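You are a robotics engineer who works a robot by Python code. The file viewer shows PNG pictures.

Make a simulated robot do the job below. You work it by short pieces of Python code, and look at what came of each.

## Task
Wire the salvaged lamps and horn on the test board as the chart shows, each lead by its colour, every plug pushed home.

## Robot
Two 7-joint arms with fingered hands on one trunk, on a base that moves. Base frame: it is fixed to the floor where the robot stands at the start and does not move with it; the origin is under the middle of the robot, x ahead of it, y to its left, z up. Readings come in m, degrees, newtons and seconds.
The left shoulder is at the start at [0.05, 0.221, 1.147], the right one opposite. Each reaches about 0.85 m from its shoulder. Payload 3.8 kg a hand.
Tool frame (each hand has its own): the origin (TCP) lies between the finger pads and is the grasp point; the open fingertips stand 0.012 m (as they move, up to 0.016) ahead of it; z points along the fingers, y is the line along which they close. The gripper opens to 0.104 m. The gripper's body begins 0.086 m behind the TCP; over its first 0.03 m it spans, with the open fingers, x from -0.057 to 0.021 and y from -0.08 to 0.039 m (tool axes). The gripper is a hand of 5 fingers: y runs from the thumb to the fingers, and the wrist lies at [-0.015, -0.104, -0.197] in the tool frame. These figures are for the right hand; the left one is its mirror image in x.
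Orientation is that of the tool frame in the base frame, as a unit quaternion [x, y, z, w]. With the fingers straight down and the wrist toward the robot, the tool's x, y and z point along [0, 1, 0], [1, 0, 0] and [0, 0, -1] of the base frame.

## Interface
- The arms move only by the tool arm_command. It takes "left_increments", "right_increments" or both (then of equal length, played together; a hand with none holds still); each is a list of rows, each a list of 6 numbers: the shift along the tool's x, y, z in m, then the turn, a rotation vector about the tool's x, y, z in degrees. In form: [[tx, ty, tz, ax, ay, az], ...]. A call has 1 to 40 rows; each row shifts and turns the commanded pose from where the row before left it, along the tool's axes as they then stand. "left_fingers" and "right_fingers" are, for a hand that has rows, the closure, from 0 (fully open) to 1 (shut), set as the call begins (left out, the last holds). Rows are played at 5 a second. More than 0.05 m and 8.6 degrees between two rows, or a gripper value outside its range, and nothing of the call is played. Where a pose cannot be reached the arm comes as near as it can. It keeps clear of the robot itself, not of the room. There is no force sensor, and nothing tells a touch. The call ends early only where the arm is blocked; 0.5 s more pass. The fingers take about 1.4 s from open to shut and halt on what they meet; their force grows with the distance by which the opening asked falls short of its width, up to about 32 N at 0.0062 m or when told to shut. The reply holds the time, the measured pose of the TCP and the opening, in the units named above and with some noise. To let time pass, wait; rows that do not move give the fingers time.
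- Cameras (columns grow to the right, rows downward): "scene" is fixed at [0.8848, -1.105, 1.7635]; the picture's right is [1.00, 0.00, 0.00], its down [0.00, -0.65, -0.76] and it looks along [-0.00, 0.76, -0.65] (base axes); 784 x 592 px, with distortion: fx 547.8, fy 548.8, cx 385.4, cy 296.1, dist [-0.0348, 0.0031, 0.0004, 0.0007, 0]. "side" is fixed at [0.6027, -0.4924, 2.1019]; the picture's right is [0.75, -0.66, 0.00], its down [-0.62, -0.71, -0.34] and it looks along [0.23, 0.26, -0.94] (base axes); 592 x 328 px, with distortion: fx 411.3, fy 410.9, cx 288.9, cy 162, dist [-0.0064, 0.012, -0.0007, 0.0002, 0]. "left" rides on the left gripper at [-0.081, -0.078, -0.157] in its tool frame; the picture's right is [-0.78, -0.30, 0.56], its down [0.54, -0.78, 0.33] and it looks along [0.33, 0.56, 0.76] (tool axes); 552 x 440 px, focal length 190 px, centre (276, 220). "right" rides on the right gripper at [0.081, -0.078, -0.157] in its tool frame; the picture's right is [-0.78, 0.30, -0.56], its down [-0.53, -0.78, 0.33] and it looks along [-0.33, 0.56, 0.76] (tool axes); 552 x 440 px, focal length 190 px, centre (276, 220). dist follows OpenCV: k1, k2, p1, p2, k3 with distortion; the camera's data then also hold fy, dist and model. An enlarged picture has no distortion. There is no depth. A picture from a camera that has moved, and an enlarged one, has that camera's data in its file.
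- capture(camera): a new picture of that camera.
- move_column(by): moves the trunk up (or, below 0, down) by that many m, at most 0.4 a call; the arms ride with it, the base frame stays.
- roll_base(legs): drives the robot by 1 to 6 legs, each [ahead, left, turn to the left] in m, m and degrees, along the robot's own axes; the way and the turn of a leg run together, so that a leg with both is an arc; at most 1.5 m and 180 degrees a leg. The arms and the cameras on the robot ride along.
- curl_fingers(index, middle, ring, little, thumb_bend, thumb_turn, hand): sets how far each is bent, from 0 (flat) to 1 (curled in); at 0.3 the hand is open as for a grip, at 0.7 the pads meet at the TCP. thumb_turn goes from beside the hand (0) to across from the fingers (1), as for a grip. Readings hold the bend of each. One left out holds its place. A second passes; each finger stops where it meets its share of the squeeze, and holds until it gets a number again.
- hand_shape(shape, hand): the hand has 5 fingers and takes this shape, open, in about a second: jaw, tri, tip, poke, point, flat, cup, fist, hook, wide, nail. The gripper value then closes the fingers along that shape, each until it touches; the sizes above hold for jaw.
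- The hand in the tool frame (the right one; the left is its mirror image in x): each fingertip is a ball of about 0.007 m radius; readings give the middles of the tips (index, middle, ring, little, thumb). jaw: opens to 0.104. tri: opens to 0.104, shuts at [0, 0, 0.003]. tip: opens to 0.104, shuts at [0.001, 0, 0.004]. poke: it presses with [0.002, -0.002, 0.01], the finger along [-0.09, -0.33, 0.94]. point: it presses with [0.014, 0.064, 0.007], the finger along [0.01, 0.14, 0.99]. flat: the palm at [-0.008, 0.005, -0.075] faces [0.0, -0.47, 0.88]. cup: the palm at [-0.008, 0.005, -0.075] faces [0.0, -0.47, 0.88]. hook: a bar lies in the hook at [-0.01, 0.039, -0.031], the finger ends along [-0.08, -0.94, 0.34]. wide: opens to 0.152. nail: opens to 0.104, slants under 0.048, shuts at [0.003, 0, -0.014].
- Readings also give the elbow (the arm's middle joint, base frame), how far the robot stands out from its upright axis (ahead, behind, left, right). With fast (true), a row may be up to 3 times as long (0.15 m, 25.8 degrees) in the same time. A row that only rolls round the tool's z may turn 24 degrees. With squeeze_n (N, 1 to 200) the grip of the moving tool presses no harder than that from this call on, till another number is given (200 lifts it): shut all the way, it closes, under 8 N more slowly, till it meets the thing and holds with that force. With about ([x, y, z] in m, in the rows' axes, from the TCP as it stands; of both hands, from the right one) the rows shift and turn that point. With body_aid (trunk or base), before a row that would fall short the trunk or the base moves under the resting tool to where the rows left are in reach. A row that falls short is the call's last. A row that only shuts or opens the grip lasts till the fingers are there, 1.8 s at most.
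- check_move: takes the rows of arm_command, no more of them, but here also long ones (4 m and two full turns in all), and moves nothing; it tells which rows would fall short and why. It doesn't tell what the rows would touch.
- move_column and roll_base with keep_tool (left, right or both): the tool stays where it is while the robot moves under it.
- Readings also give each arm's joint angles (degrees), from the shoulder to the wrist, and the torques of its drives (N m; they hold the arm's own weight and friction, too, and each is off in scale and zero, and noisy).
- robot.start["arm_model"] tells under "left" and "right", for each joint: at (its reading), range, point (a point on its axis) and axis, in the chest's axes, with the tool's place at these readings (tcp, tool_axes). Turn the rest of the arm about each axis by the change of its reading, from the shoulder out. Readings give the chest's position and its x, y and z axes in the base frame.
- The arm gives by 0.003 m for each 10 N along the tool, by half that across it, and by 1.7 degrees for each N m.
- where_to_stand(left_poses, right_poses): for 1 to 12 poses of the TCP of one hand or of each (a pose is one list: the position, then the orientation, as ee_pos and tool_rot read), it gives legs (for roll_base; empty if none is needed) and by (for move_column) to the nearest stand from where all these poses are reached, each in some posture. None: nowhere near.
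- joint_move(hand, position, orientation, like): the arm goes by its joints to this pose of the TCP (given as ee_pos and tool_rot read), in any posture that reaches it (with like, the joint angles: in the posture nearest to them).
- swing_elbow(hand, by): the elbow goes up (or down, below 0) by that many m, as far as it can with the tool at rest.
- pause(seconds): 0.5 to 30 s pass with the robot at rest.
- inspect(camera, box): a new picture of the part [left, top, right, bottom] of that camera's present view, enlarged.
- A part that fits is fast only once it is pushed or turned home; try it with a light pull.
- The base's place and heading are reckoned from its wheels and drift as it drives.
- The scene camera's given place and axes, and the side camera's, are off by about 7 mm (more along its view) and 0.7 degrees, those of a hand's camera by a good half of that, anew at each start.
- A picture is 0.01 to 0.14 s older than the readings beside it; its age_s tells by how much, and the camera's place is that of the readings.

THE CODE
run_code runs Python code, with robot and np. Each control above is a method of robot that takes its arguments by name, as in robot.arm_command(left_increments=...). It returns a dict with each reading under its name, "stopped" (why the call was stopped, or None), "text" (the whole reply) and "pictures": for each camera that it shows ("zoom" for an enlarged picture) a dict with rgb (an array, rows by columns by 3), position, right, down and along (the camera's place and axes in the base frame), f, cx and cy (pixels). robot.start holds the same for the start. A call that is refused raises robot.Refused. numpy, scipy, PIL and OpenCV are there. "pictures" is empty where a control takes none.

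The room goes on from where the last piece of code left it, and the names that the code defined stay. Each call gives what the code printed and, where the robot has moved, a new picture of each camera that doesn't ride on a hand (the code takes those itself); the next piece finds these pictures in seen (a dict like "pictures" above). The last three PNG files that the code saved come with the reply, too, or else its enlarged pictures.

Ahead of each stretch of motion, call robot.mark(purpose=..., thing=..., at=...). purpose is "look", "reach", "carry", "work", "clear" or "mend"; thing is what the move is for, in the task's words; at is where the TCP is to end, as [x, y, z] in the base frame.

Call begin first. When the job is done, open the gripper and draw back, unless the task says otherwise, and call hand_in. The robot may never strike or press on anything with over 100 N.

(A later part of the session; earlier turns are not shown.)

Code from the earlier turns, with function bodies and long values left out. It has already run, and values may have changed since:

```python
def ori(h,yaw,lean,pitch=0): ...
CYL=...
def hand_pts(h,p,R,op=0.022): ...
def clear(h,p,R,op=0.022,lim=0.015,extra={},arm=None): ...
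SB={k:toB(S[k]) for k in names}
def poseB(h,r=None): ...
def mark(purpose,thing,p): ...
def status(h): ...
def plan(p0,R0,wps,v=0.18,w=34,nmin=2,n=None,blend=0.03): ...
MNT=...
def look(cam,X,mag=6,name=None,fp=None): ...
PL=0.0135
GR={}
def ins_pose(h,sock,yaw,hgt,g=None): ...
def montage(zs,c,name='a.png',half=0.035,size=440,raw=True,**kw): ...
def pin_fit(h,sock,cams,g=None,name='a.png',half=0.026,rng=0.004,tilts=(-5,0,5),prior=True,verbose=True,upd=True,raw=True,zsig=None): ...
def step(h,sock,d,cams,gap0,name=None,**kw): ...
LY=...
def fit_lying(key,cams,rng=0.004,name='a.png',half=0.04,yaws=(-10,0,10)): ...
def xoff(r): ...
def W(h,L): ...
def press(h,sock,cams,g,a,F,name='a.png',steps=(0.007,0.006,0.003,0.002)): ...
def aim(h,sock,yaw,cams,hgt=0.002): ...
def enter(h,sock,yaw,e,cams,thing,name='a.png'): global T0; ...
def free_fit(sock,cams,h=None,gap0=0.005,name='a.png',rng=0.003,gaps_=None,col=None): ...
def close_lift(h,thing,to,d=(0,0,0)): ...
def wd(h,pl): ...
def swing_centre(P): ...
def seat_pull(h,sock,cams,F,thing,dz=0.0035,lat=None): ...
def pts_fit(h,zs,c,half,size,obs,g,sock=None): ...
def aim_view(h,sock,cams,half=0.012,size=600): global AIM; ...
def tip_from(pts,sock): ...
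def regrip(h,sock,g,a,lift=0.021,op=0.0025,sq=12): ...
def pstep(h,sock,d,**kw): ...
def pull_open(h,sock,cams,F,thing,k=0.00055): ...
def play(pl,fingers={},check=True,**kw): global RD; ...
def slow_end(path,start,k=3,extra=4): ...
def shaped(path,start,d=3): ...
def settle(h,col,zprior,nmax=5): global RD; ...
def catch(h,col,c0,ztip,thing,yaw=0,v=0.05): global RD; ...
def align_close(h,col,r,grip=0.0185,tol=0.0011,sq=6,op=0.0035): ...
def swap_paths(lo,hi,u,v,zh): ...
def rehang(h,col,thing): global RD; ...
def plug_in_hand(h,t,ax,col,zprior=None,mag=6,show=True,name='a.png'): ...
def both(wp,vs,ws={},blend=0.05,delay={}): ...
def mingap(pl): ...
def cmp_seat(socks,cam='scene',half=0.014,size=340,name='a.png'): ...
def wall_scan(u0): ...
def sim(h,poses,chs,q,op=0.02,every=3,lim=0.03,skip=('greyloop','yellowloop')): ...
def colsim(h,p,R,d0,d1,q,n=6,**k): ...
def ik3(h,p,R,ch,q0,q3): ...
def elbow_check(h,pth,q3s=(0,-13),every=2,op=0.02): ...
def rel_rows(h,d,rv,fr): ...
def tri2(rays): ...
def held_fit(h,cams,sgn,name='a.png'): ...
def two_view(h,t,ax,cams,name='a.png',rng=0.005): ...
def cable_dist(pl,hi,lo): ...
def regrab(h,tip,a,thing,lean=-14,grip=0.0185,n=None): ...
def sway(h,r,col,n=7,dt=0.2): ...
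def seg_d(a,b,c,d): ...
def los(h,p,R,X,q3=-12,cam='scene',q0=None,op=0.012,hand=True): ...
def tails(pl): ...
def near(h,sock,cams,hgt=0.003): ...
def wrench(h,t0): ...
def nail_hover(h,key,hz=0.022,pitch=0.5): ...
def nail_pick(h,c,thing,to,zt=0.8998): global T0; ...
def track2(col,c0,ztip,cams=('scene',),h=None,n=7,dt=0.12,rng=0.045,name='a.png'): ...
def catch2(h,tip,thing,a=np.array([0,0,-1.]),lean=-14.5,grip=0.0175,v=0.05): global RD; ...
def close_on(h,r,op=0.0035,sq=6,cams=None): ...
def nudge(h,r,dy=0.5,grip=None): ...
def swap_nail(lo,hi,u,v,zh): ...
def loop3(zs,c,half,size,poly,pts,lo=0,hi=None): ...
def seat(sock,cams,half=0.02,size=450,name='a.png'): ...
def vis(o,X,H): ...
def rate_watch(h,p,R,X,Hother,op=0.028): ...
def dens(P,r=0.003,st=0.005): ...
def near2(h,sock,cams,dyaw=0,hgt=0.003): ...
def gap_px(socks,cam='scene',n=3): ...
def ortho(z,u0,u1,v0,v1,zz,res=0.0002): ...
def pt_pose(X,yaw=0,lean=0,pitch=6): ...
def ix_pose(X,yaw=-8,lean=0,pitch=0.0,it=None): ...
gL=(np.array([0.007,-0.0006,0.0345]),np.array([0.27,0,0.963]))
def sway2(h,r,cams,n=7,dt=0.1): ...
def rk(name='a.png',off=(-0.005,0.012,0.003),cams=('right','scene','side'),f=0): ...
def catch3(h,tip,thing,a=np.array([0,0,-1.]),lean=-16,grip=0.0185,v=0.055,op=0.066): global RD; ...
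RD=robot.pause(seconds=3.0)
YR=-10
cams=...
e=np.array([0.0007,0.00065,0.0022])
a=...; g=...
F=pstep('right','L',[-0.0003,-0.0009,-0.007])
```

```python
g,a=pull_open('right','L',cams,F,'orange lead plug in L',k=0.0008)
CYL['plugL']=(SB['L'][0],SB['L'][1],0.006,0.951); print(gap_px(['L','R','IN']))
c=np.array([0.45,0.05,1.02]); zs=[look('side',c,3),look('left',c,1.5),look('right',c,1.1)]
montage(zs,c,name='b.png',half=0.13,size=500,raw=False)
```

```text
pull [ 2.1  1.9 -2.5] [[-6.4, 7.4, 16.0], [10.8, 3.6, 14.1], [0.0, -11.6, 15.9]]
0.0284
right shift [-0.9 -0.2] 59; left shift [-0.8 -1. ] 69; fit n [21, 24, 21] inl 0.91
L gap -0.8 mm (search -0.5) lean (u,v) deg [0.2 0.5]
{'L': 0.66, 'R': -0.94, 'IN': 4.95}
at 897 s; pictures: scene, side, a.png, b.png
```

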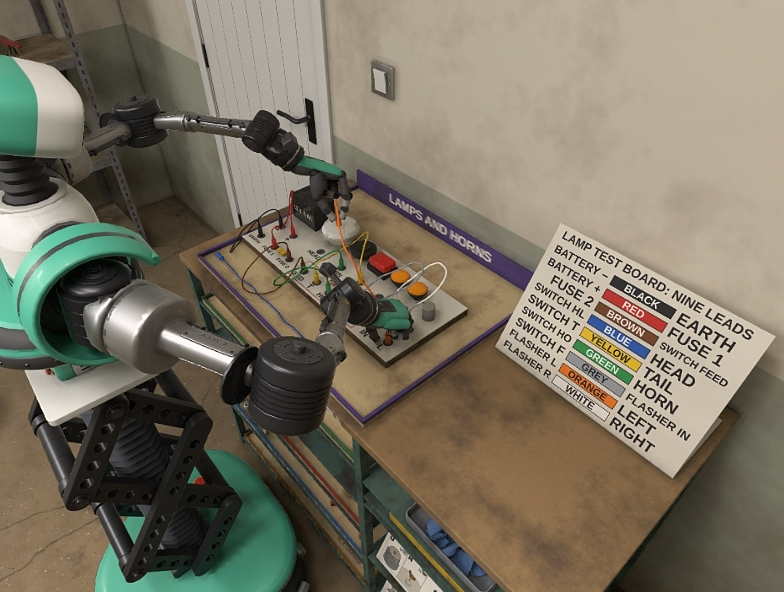

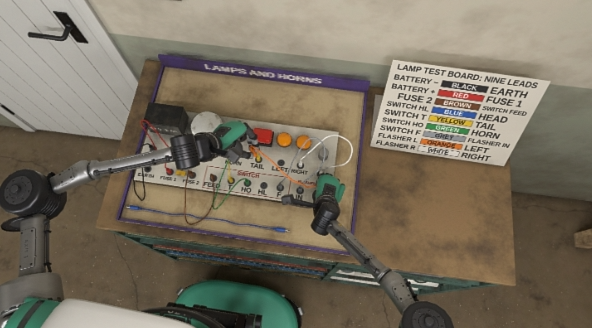

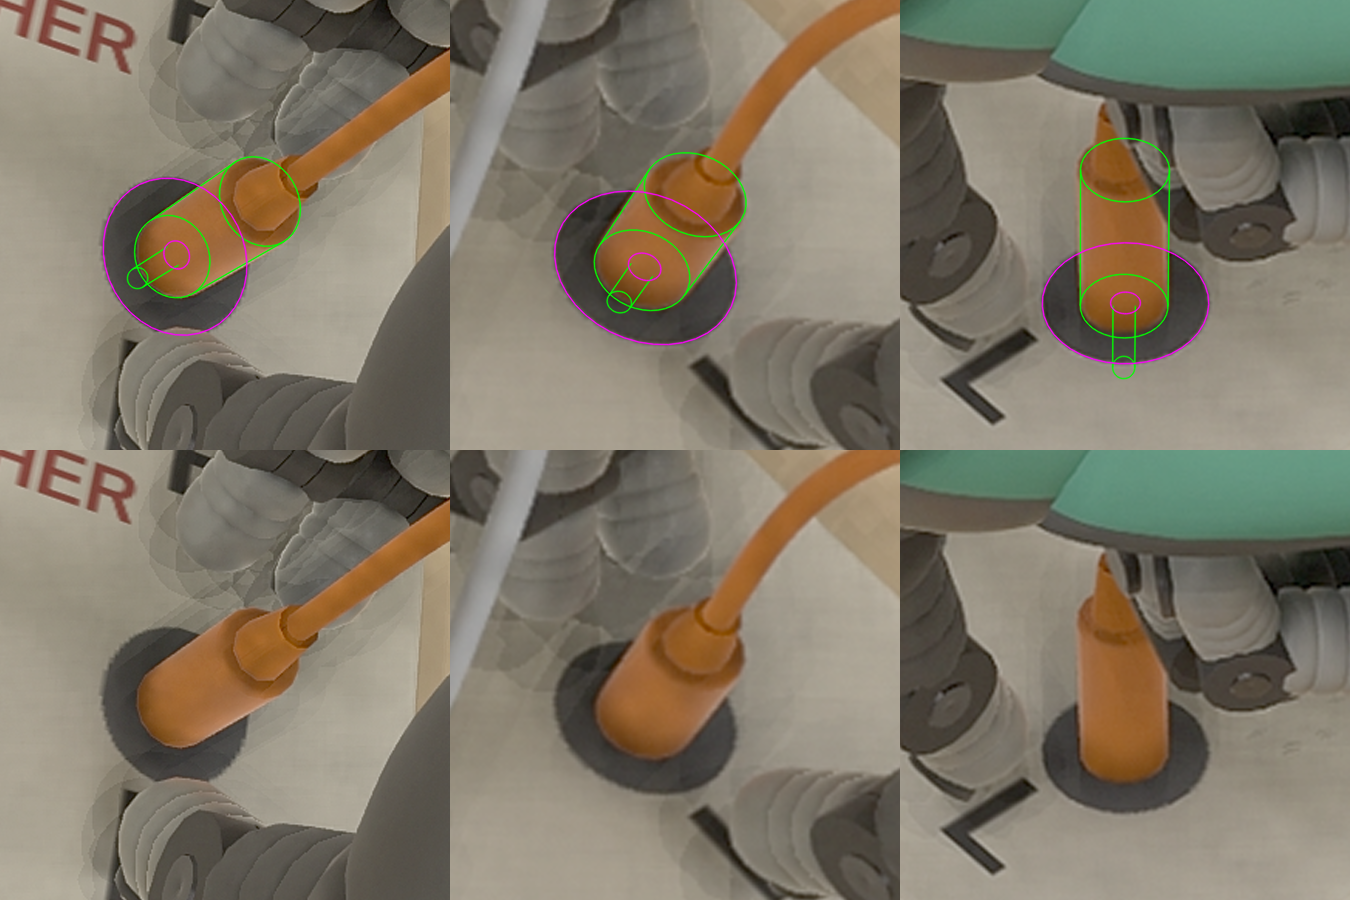

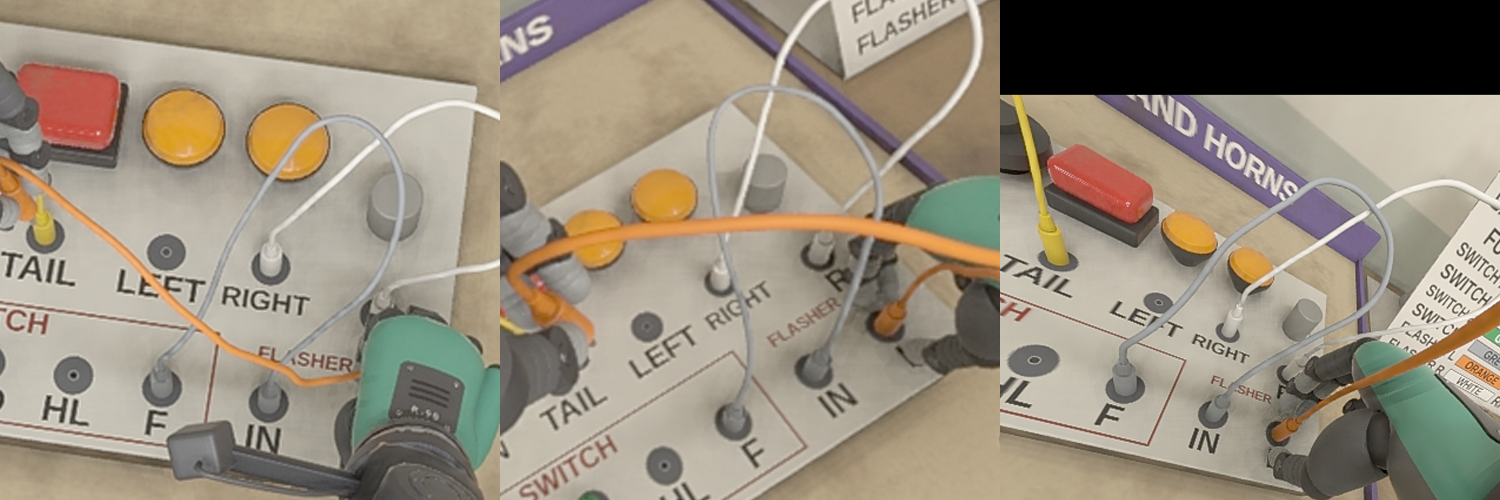

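```python
X=SB['LEFT']; gL2=(np.array([0.0075,-0.0008,0.0348]),np.array([0.27,-0.02,0.963]))
for g_ in(GR['left'],gL):
  for yaw in(-20,-10,0,10,20):
    p,R=ins_pose('left','LEFT',yaw,-PL,g_); print(yaw,wd('left',[(p,R)])[1],[c for c in clear('left',p,R,0.008,lim=0.014) if c[2]!='board'])
YL=0; HL_=np.vstack(list(hand_pts('left',*ins_pose('left','LEFT',YL,0.003,gL2),0.008).values())); res=[]
OB=np.vstack([HL_]+[dens([SB[s],SB[s]+[0,0,0.06]],0.005) for s in('F','IN','RIGHT')])
for u in (0.52,0.55,0.58,0.61):
  for v in (-0.12,-0.09,-0.06,-0.03):
    for z in (1.0,1.04,1.08):
      for yaw in (-30,-15,0,15):
        for lean in (-20,-10,0,10,20):
          for pitch in(0,15):
            p=np.array([u,v,z]); R=ori('right',yaw,lean,pitch)
            o=p+R@MNT['right'][0]; d=(R@MNT['right'][1]).T@(X-o)
            if d[2]<=0 or abs(d[0]/d[2])>1.25 or abs(d[1]/d[2])>1.0 or np.linalg.norm(d)>0.40 or vis(o,X,OB)<0.008: continue
            r_=rate_watch('right',p,R,X,HL_)
            if r_['gap']<50: continue
            l=[los('right',p,R,X+[0,0,dd],q3=q3,q0=RD['right_joint angles'],op=0.028)[0] for dd,q3 in ((0,-100),(0.035,-100),(0.01,-70))]
            if min(l)>15: res.append((u,v,z,yaw,lean,pitch,r_,l))
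print(len(res))
for r_ in sorted(res,key=lambda r:r[6]['dist'])[:16]: print(r_)
```

```text
-20 [0.559] [(5, 'mid', 'indL'), (12, 'ring', 'indL'), (12, 'ring', 'tail')]
-10 [0.555] [(7, 'mid', 'indL'), (11, 'lit', 'tailTAIL'), (11, 'ring', 'tail')]
0 [0.556] [(7, 'lit', 'tailTAIL'), (11, 'mid', 'indL')]
10 [0.561] [(2, 'lit', 'tailTAIL'), (12, 'lit', 'plugTAIL')]
20 [0.57] [(0, 'lit', 'tailTAIL'), (11, 'lit', 'plugTAIL'), (13, 'ring', 'tailTAIL')]
-20 [0.565] [(2, 'mid', 'indL'), (7, 'ring', 'tail'), (9, 'ring', 'indL'), (10, 'lit', 'tail'), (14, 'lit', 'tailTAIL')]
-10 [0.558] [(4, 'mid', 'indL'), (6, 'ring', 'tail'), (8, 'lit', 'tailTAIL'), (14, 'lit', 'plugTAIL'), (14, 'lit', 'tail')]
0 [0.555] [(5, 'lit', 'tailTAIL'), (9, 'mid', 'indL'), (11, 'lit', 'plugTAIL'), (11, 'ring', 'tail'), (12, 'mid', 'tail')]
10 [0.557] [(-1, 'lit', 'tailTAIL'), (7, 'lit', 'plugTAIL'), (10, 'mid', 'tail')]
20 [0.563] [(-5, 'lit', 'tailTAIL'), (6, 'lit', 'plugTAIL'), (11, 'ring', 'tailTAIL'), (12, 'ring', 'plugTAIL'), (13, 'mid', 'tail')]
168
(0.55, -0.12, 1.0, -30, 20, 15, {'px': array([-221., -175.]), 'dist': np.float64(0.291), 'az': -94, 'el': 39, 'vo': 14, 'vs': 53, 'gap': 61}, [46, 56, 48])
(0.55, -0.09, 1.0, -30, 10, 15, {'px': array([-204., -106.]), 'dist': np.float64(0.293), 'az': -89, 'el': 43, 'vo': 11, 'vs': 53, 'gap': 54}, [21, 32, 24])
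(0.52, -0.12, 1.0, -30, 20, 15, {'px': array([-176., -146.]), 'dist': np.float64(0.294), 'az': -101, 'el': 38, 'vo': 14, 'vs': 53, 'gap': 55}, [57, 66, 59])
(0.52, -0.09, 1.0, -15, 20, 15, {'px': array([-124., -110.]), 'dist': np.float64(0.301), 'az': -98, 'el': 37, 'vo': 15, 'vs': 53, 'gap': 64}, [32, 43, 35])
(0.55, -0.12, 1.0, -30, 10, 0, {'px': array([-178., -150.]), 'dist': np.float64(0.312), 'az': -85, 'el': 46, 'vo': 10, 'vs': 53, 'gap': 62}, [30, 44, 33])
(0.52, -0.09, 1.0, -15, 10, 0, {'px': array([ -97., -109.]), 'dist': np.float64(0.314), 'az': -91, 'el': 46, 'vo': 10, 'vs': 53, 'gap': 57}, [16, 25, 19])
(0.58, -0.12, 1.0, -30, 10, 0, {'px': array([-222., -171.]), 'dist': np.float64(0.315), 'az': -77, 'el': 46, 'vo': 11, 'vs': 53, 'gap': 77}, [27, 45, 32])
(0.52, -0.09, 1.0, -30, 0, 15, {'px': array([-149.,  -63.]), 'dist': np.float64(0.316), 'az': -92, 'el': 43, 'vo': 11, 'vs': 53, 'gap': 66}, [33, 43, 36])
(0.52, -0.12, 1.0, -30, 10, 15, {'px': array([-162., -108.]), 'dist': np.float64(0.317), 'az': -97, 'el': 39, 'vo': 13, 'vs': 53, 'gap': 71}, [58, 67, 61])
(0.55, -0.12, 1.04, -30, 20, 15, {'px': array([-235., -144.]), 'dist': np.float64(0.317), 'az': -94, 'el': 44, 'vo': 11, 'vs': 53, 'gap': 57}, [34, 42, 36])
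(0.52, -0.12, 1.0, -15, 20, 0, {'px': array([ -90., -149.]), 'dist': np.float64(0.318), 'az': -96, 'el': 40, 'vo': 13, 'vs': 53, 'gap': 70}, [45, 53, 46])
(0.52, -0.12, 1.04, -30, 20, 15, {'px': array([-192., -121.]), 'dist': np.float64(0.32), 'az': -101, 'el': 44, 'vo': 11, 'vs': 53, 'gap': 51}, [45, 53, 47])
(0.52, -0.09, 1.0, -15, 10, 15, {'px': array([-117.,  -85.]), 'dist': np.float64(0.321), 'az': -93, 'el': 39, 'vo': 14, 'vs': 53, 'gap': 72}, [31, 42, 35])
(0.52, -0.09, 1.0, 0, 20, 0, {'px': array([ -60., -114.]), 'dist': np.float64(0.322), 'az': -92, 'el': 40, 'vo': 13, 'vs': 53, 'gap': 58}, [19, 27, 20])
(0.52, -0.12, 1.0, -15, 20, 15, {'px': array([-118., -123.]), 'dist': np.float64(0.326), 'az': -97, 'el': 34, 'vo': 16, 'vs': 53, 'gap': 86}, [58, 69, 62])
(0.61, -0.09, 1.0, -15, 10, 15, {'px': array([-208., -142.]), 'dist': np.float64(0.33), 'az': -73, 'el': 37, 'vo': 16, 'vs': 53, 'gap': 122}, [25, 45, 31])
at 897 s; pictures: none, as the robot has not moved
```

```python
YL=-6; tgt=ins_pose('left','LEFT',YL,0.012); pr0,Rr0=poseB('right')
wp={'right':[(pr0+[0.012,-0.002,0.035],Rr0),(np.array([0.572,-0.015,1.005]),ori('right',-10,10,2)),(np.array([0.572,-0.08,1.015]),ori('right',-12,11,4)),(np.array([0.535,-0.11,1.01]),ori('right',-12,11,5))],
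    'left':[(np.array([0.37,0.06,1.105]),ori('left',-8,-8,0)),(tgt[0]+[-0.012,-0.004,0.06],tgt[1]),(tgt[0]+[-0.001,0,0.01],tgt[1]),tgt]}
pR=plan(*poseB('right'),wp['right'],v=0.09,w=30,blend=0.025); pL=[poseB('left')]*2+slow_end(plan(*poseB('left'),wp['left'],v=0.085,w=25,blend=0.04),poseB('left'),k=3,extra=3)
n=max(len(pL),len(pR)); pl={'left':pL+[pL[-1]]*(n-len(pL)),'right':pR+[pR[-1]]*(n-len(pR))}; print(n); m=mingap(pl)
print([clear('left',*x,0.012,lim=0.015) for x in pl['left'][-8::2]]); print([clear('right',*x,0.028,lim=0.012) for x in pl['right'][:7]])
print(rate_watch('right',*pR[-1],X,HL_),[los('right',*pR[-1],X+[0,0,0.01],q3=q3,q0=RD['right_joint angles'],op=0.028) for q3 in(-70,-100)])
if m>0.04:
    mark('carry','orange lead plug to LEFT',tgt[0])
    if play(pl):
        status('left'); status('right'); print(RD['left_fingertips'])
        cams=['left','right','scene']; tip,a,zs=pin_fit('left','LEFT',cams,rng=0.005,tilts=(-12,-8,-4,0,4,8,12))
```

```text
20
min gap 0.078 dist [0.27, 0.26, 0.25, 0.24, 0.24, 0.24, 0.24, 0.24, 0.24, 0.24]
[[], [], [], []]
[[(5, 'idxtip', 'plugL'), (7, 'idx', 'plugL'), (11, 'thtip', 'plugL')], [(6, 'idxtip', 'plugL'), (11, 'idx', 'plugL'), (11, 'thtip', 'plugL')], [(10, 'idxtip', 'plugL')], [], [], [], []]
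{'px': array([-104., -113.]), 'dist': np.float64(0.341), 'az': -88, 'el': 42, 'vo': 12, 'vs': 53, 'gap': 83} [(33, 4), (33, 4)]
left p [0.3991 0.0803 0.963 ] q [79.5, 4.5, -96.1, 68.7, 45.5, -53.2, 79.3] elb [ 0.049 -0.183  1.216] op 0.0055 tips [-0.0079, 0.0079, 0.0037] [0.0005, -0.0102, 0.0011] stop None
right p [ 0.5349 -0.1104  1.0094] q [94.6, 78.4, -112.0, 141.8, 31.4, -80.7, 82.0] elb [ 0.767 -0.383  1.273] op 0.0284 tips [0.0098, 0.0212, 0.0046] [-0.0009, -0.0209, 0.002] stop None
[[-0.0079, 0.0079, 0.0037], [0.0095, 0.0098, 0.0047], [0.0247, -0.0045, -0.066], [0.037, -0.0058, -0.07], [0.0005, -0.0102, 0.0011]]
left [-0.9  0.7] 62; right [-0.2  0.6] 90; fit n [12, 27, 21] inl 0.96
left tip [ 5.5  0.3 35.5] axis [ 0.142 -0.047  0.989] tilt 8.6 at tips xy [0.9 1.8] grip from front 18.8 | board tip [0.4015 0.0819 0.9272] axis [ 0.074 -0.011 -0.997]
  pin - socket (mm) [ 2.26  2.12 12.56] lean (u,v) [-4.3  0.6]
at 901 s; pictures: scene, side, a.png
```

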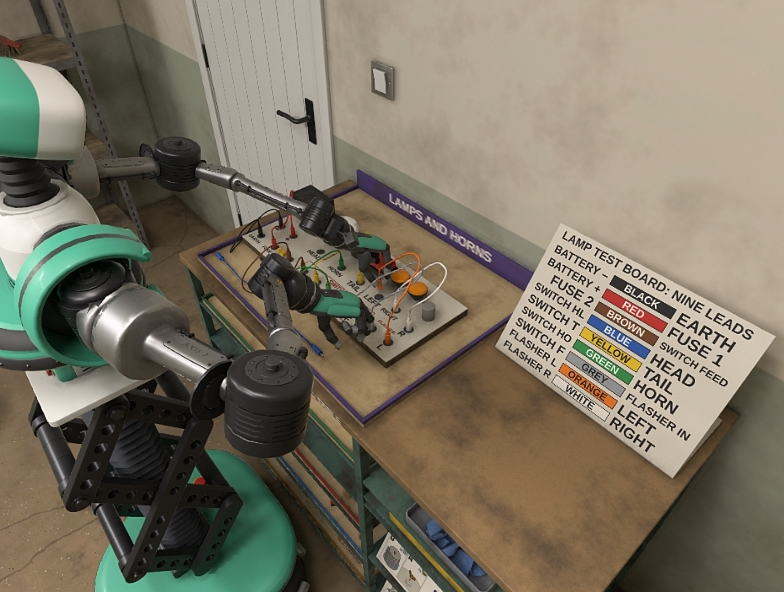

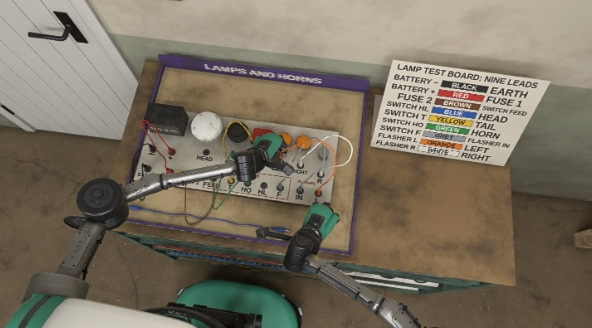

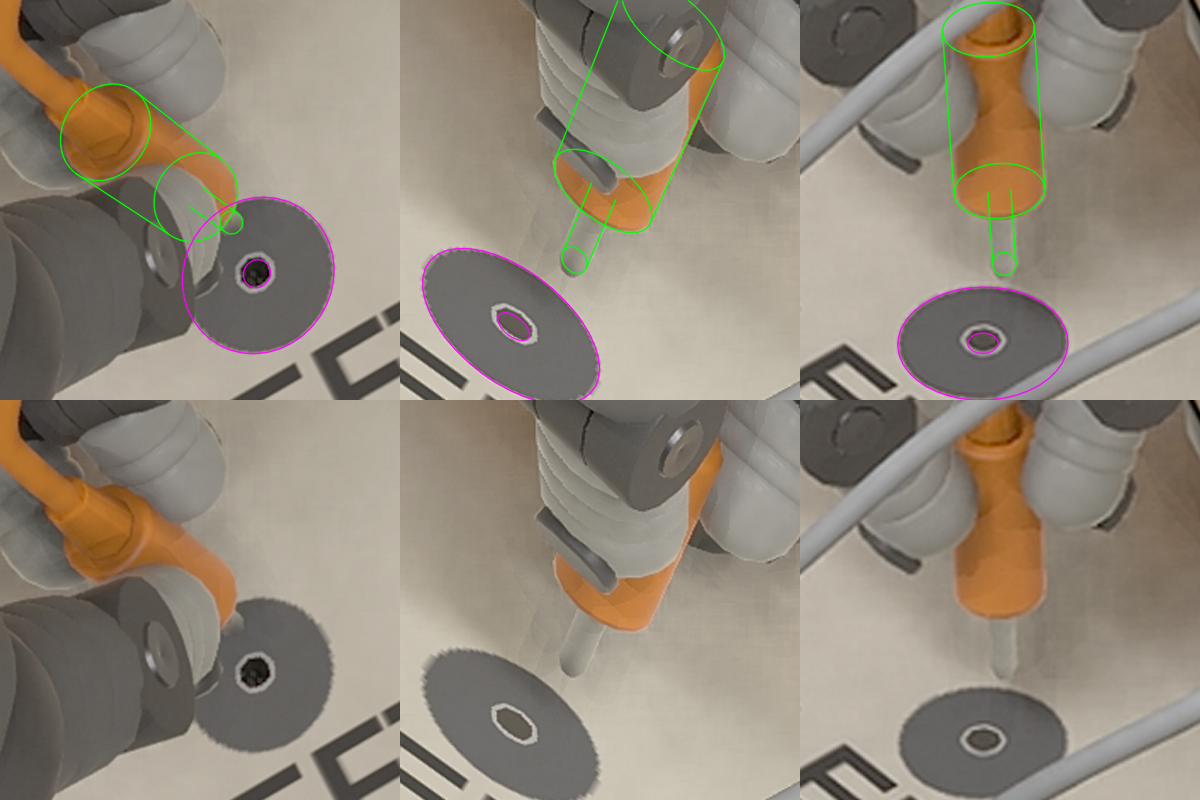

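```python
print(clear('left',*ins_pose('left','LEFT',YL,-PL),0.008,lim=0.016))
e=near2('left','LEFT',cams,dyaw=0,hgt=0.003)
```

```text
[(11, 'mid', 'indL'), (12, 'idxtip', 'board'), (12, 'thtip', 'board'), (14, 'lit', 'tailTAIL')]
left [0.  0.7] 58; right [-0.2  0.6] 84; fit n [12, 19, 22] inl 0.95
  pin - socket (mm) [-0.15 -1.34  3.07] lean (u,v) [0.  0.4] in tool [ 4.6  0.2 36.1]
at 902 s; pictures: scene, side, a.png
```

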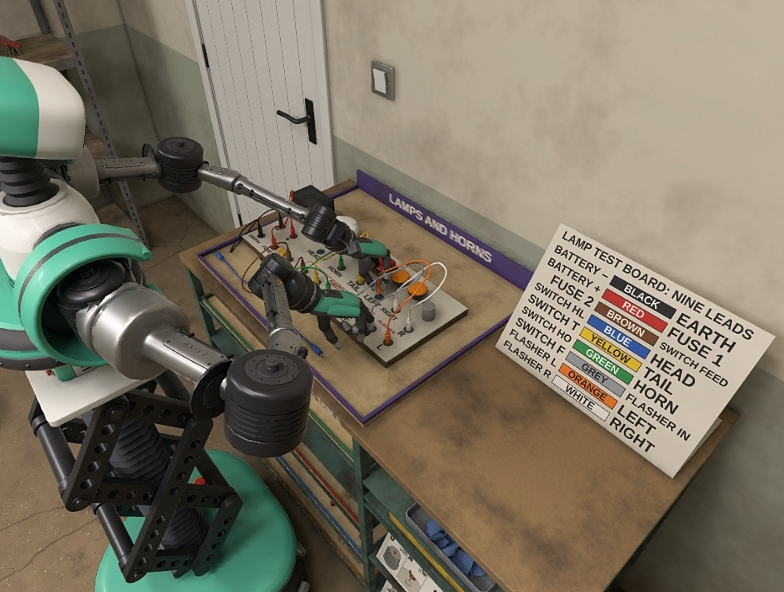

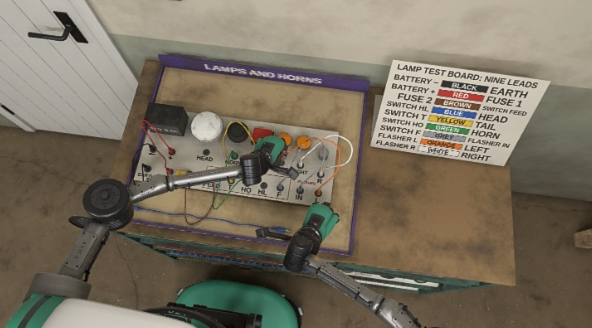

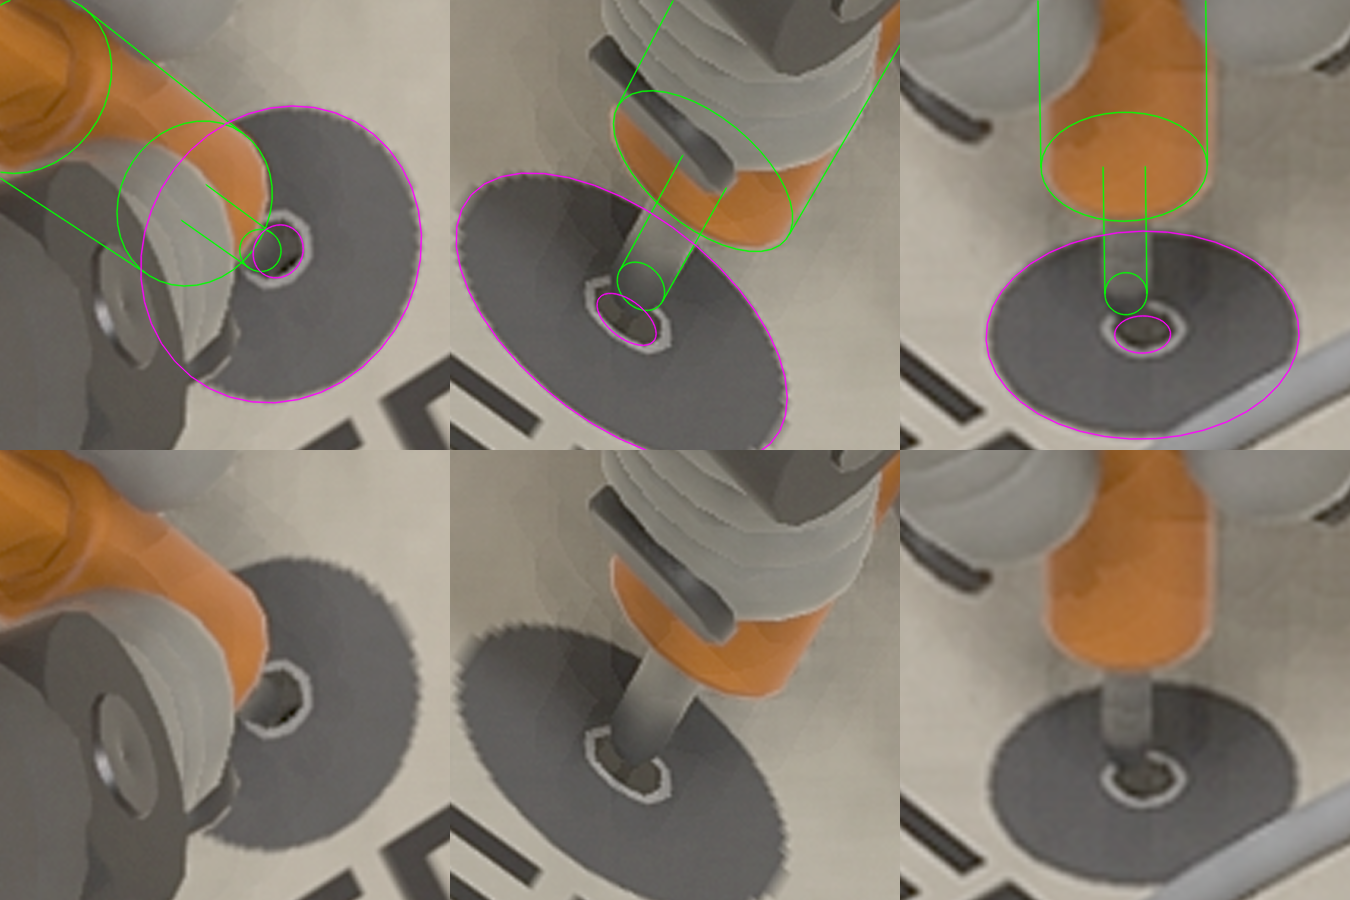

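```python
e=np.array([-0.0002,-0.00125,0.0031])
g,a,F=enter('left','LEFT',YL,e,cams,'orange lead plug into LEFT',name='b.png'); print(RD['left_fingertips'])
if g<0.0112 and F[2]<6 and np.degrees(np.linalg.norm(a[:2]))<6:
    g,a,F=step('left','LEFT',np.r_[np.clip(a[:2]*0.012,-0.001,0.001)+[-0.0002,-0.0006],-0.0075],cams,0.005,name='a.png',fingers=1,squeeze_n=10); print(RD['left_fingertips'])
```

```text
F [0.  0.6 2.6] [[8.7, 7.5, 29.1], [-7.8, 10.2, 27.7], [-1.7, -9.6, 29.7]]
left shift [ 0.6 -0.8] 50; right shift [-0.2  0.5] 72; fit n [13, 12, 14] inl 0.96
LEFT gap 7.9 mm (search 8.0) lean (u,v) deg [1.6 1.8]
[[-0.0079, 0.0079, 0.0037], [0.0089, 0.0088, 0.0028], [0.0247, -0.0045, -0.066], [0.037, -0.0058, -0.07], [0.0005, -0.0102, 0.0011]]
moved [-0.8 -0.9 -4.1] F [1.7 4.1 7.2] [[9.1, 6.3, 24.7], [-7.1, 10.1, 22.5], [-3.0, -9.3, 24.9]]
left shift [ 0.7 -0.9] 50; right shift [-0.4  1. ] 69; fit n [11, 15, 14] inl 1.00
LEFT gap 4.7 mm (search 5.0) lean (u,v) deg [0.8 2.4]
[[-0.0091, 0.0076, 0.0042], [0.0076, 0.0096, 0.0041], [0.0247, -0.0045, -0.066], [0.037, -0.0058, -0.07], [0.0011, -0.0091, 0.0018]]
at 904 s; pictures: scene, side, b.png, a.png
```

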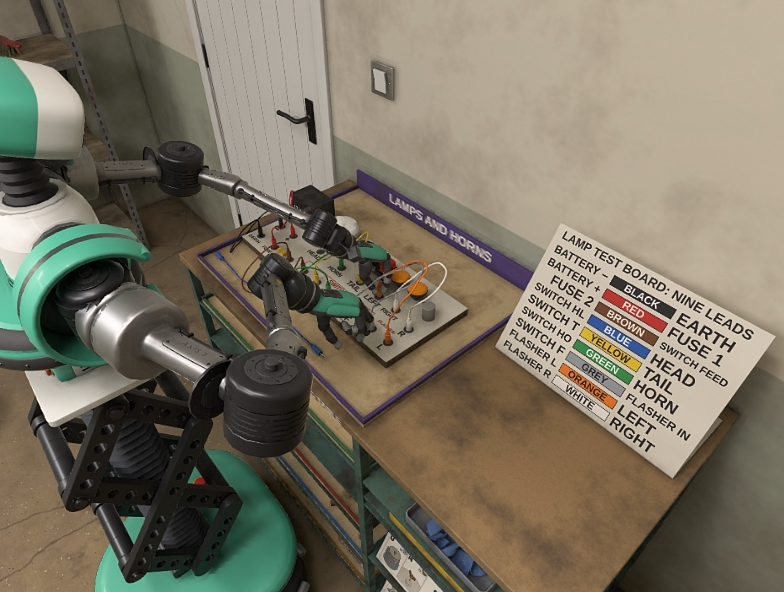

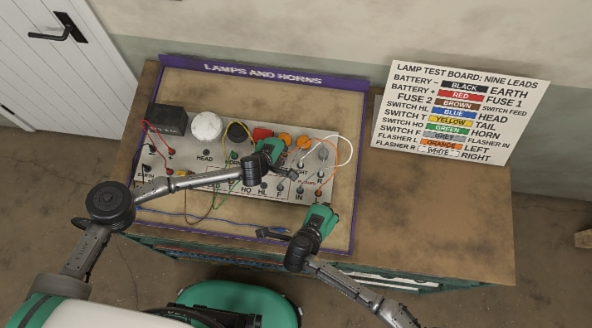

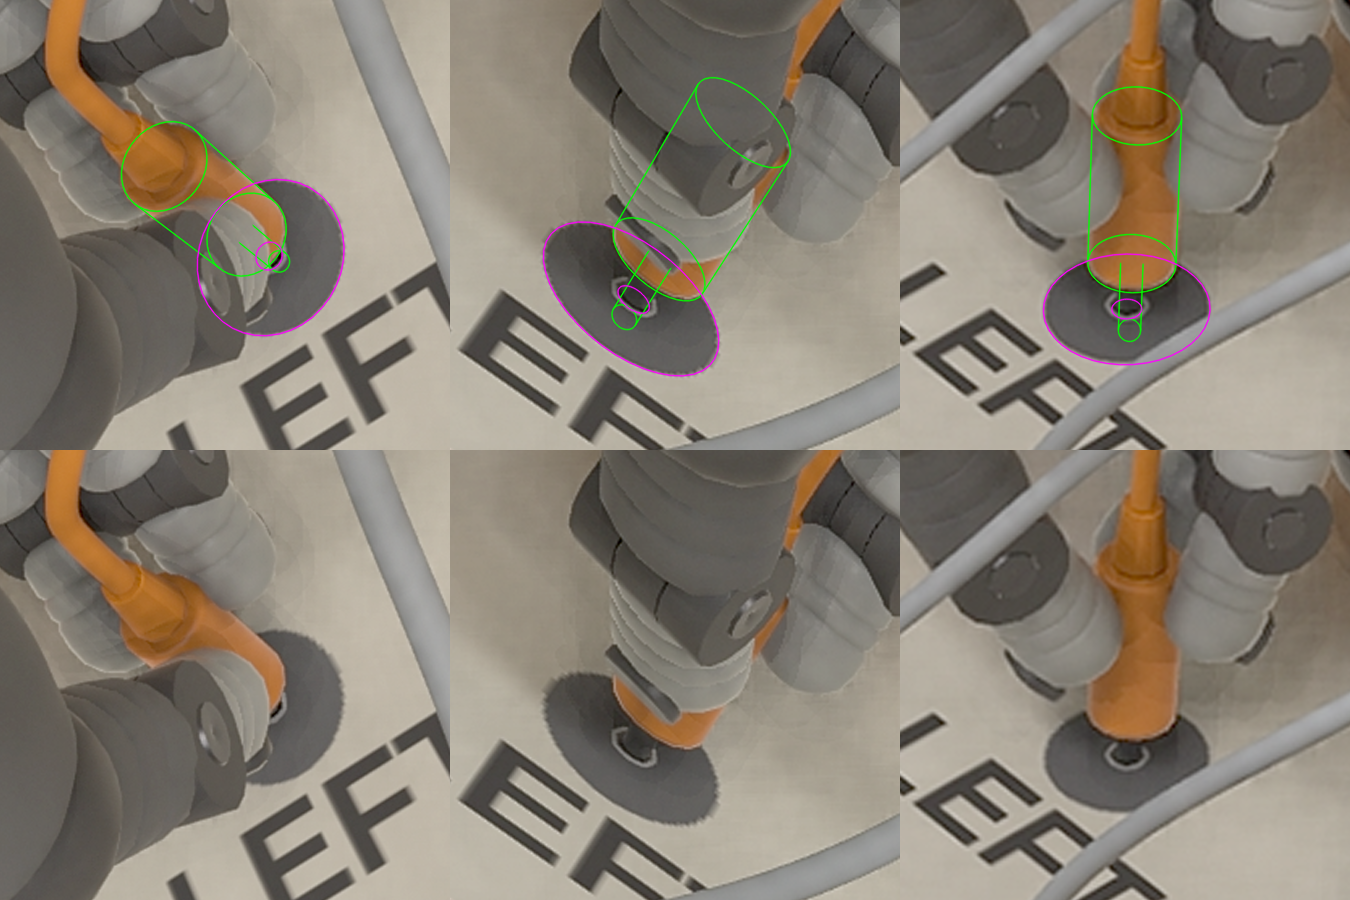

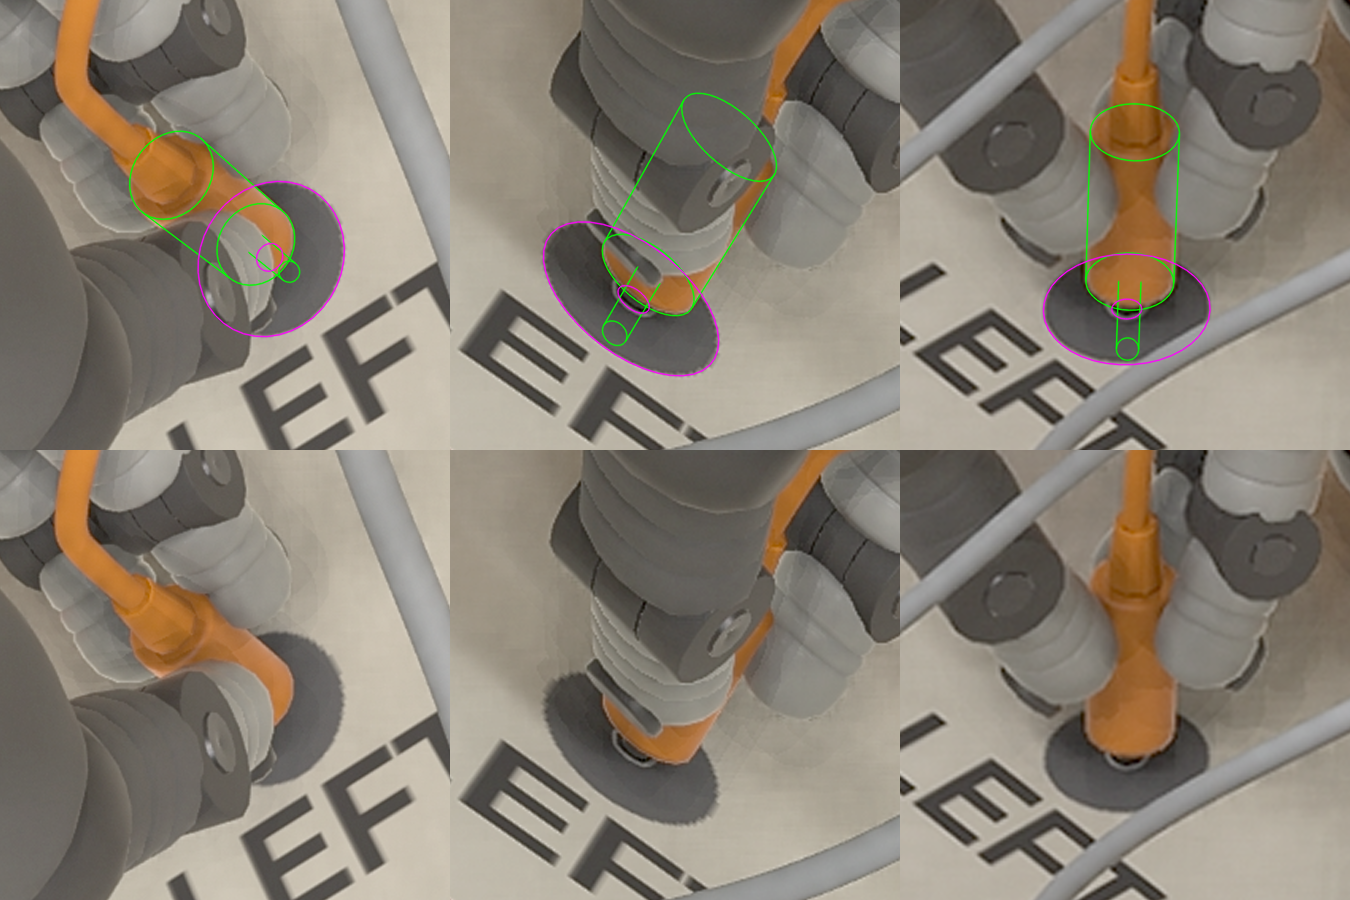

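```python
g,a,F=step('left','LEFT',[-0.0003,-0.0012,-0.007],cams,0.001,name='a.png'); print(RD['left_fingertips'])
```

```text
moved [ 0.6 -1.6 -6.3] F [-1.   1.6 13. ] [[9.4, 4.3, 19.0], [-7.3, 9.4, 15.9], [-2.4, -10.9, 18.5]]
left shift [-0.2  0.1] 36; right shift [-0.4  0.9] 62; fit n [6, 8, 10] inl 1.00
LEFT gap -0.1 mm (search 0.0) lean (u,v) deg [-0.1  1.4]
[[-0.0089, 0.0073, 0.0036], [0.0085, 0.0105, 0.0044], [0.0247, -0.0045, -0.066], [0.037, -0.0058, -0.07], [0.0011, -0.0091, 0.0018]]
at 905 s; pictures: scene, side, a.png
```

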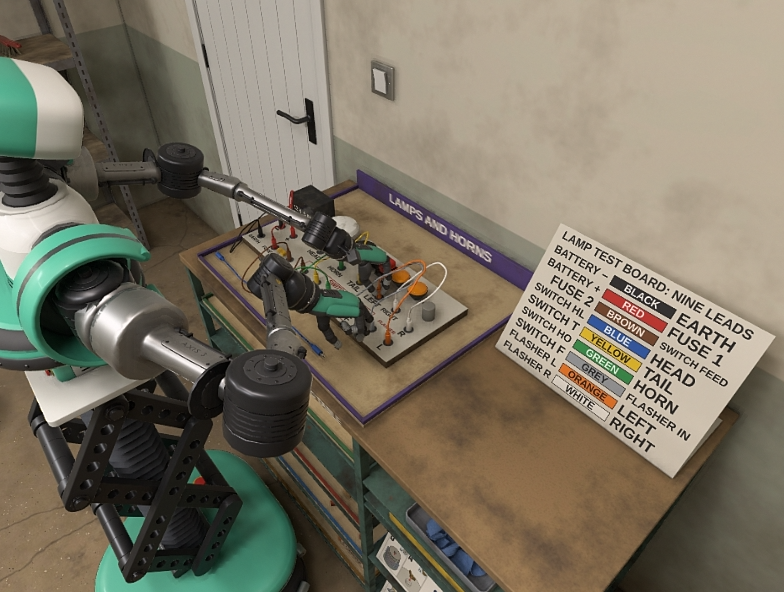

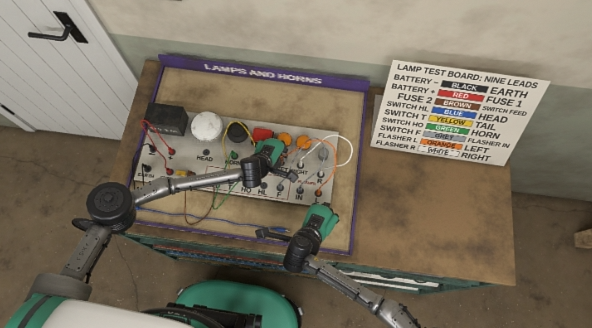

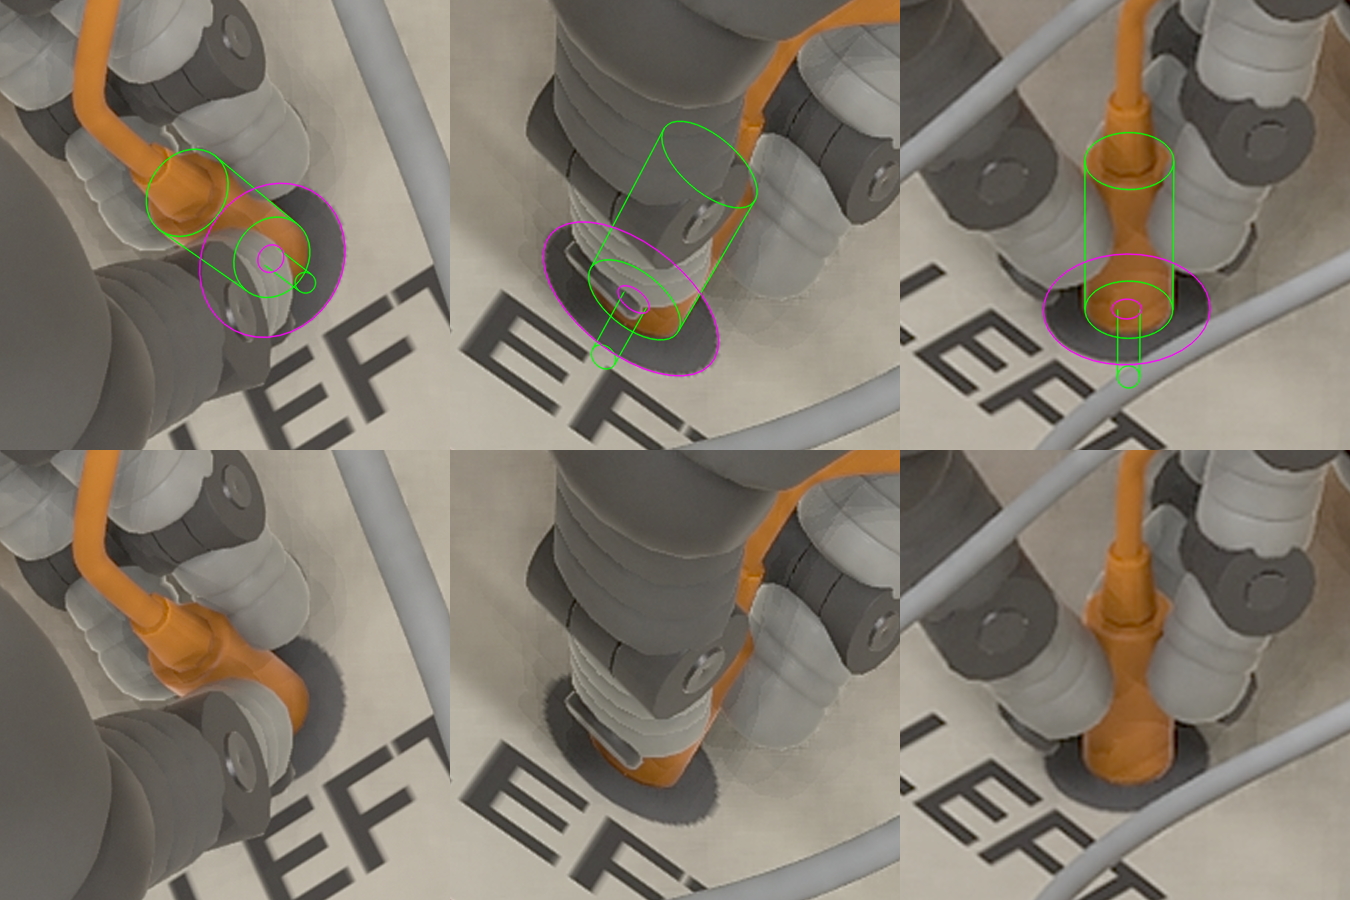

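```python
print(gap_px(['LEFT','L','RIGHT'])); cmp_seat(['LEFT','L','RIGHT'],name='b.png',size=400)
LY['blueR']=fit_lying('blueR',['side','right'],rng=0.006,name='a.png',yaws=(-8,-4,0,4,8))
```

```text
{'LEFT': 0.66, 'L': 0.8, 'RIGHT': 0.84}
fit n [9, 51] inl 0.91
blueR tip [ 0.4557 -0.122   0.8994] axis [1.    0.008 0.001] yaw 0.5 centre [ 0.4292 -0.1222  0.8994]
at 905 s; pictures: b.png, a.png
```

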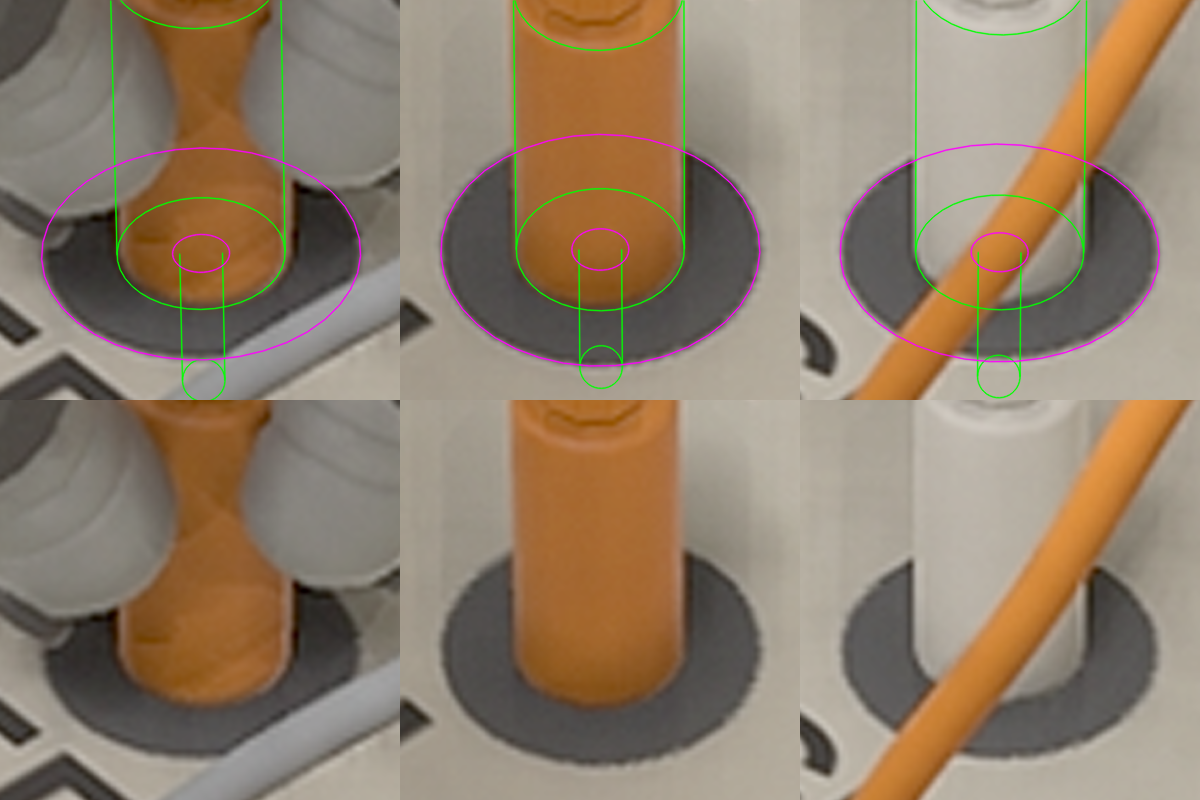

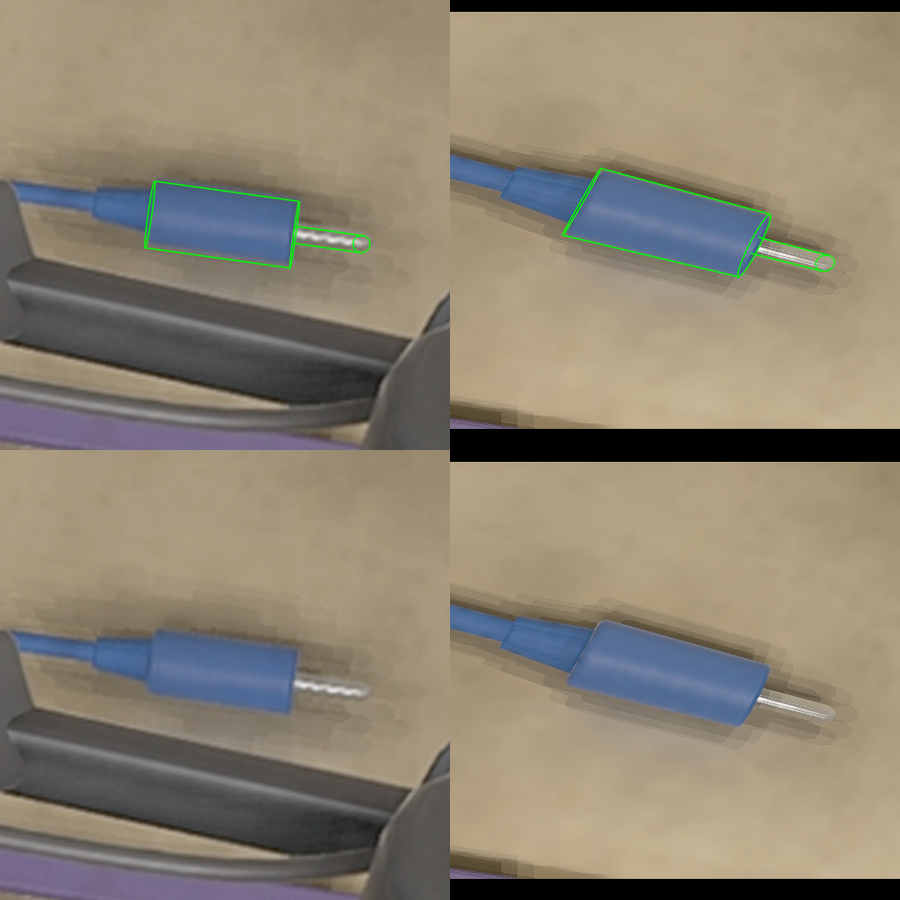

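```python
g,a=pull_open('left','LEFT',cams,F,'orange lead plug in LEFT',k=0.00048)
CYL['plugLEFT']=(SB['LEFT'][0],SB['LEFT'][1],0.006,0.951)
c=np.array([0.17,-0.1,0.94]); zs=[look('side',c,3),look('scene',c,3.5),look('right',c,1.5)]
montage(zs,c,name='b.png',half=0.15,size=520,raw=False)
c=np.array([0.45,0.06,1.02]); zs=[look('side',c,3),look('left',c,1.1),look('right',c,1.5)]
montage(zs,c,name='c.png',half=0.13,size=500,raw=False)
```

```text
pull [ 1.   1.9 -2.3] [[9.5, 5.2, 20.8], [-7.7, 8.3, 17.6], [-1.9, -12.0, 20.5]]
0.0294
left shift [-0.5 -0.3] 56; right shift [-0.6  0.6] 34; fit n [13, 11, 29] inl 0.97
LEFT gap -0.7 mm (search -0.5) lean (u,v) deg [-1.8  1.3]
at 908 s; pictures: scene, side, a.png, b.png, c.png
```

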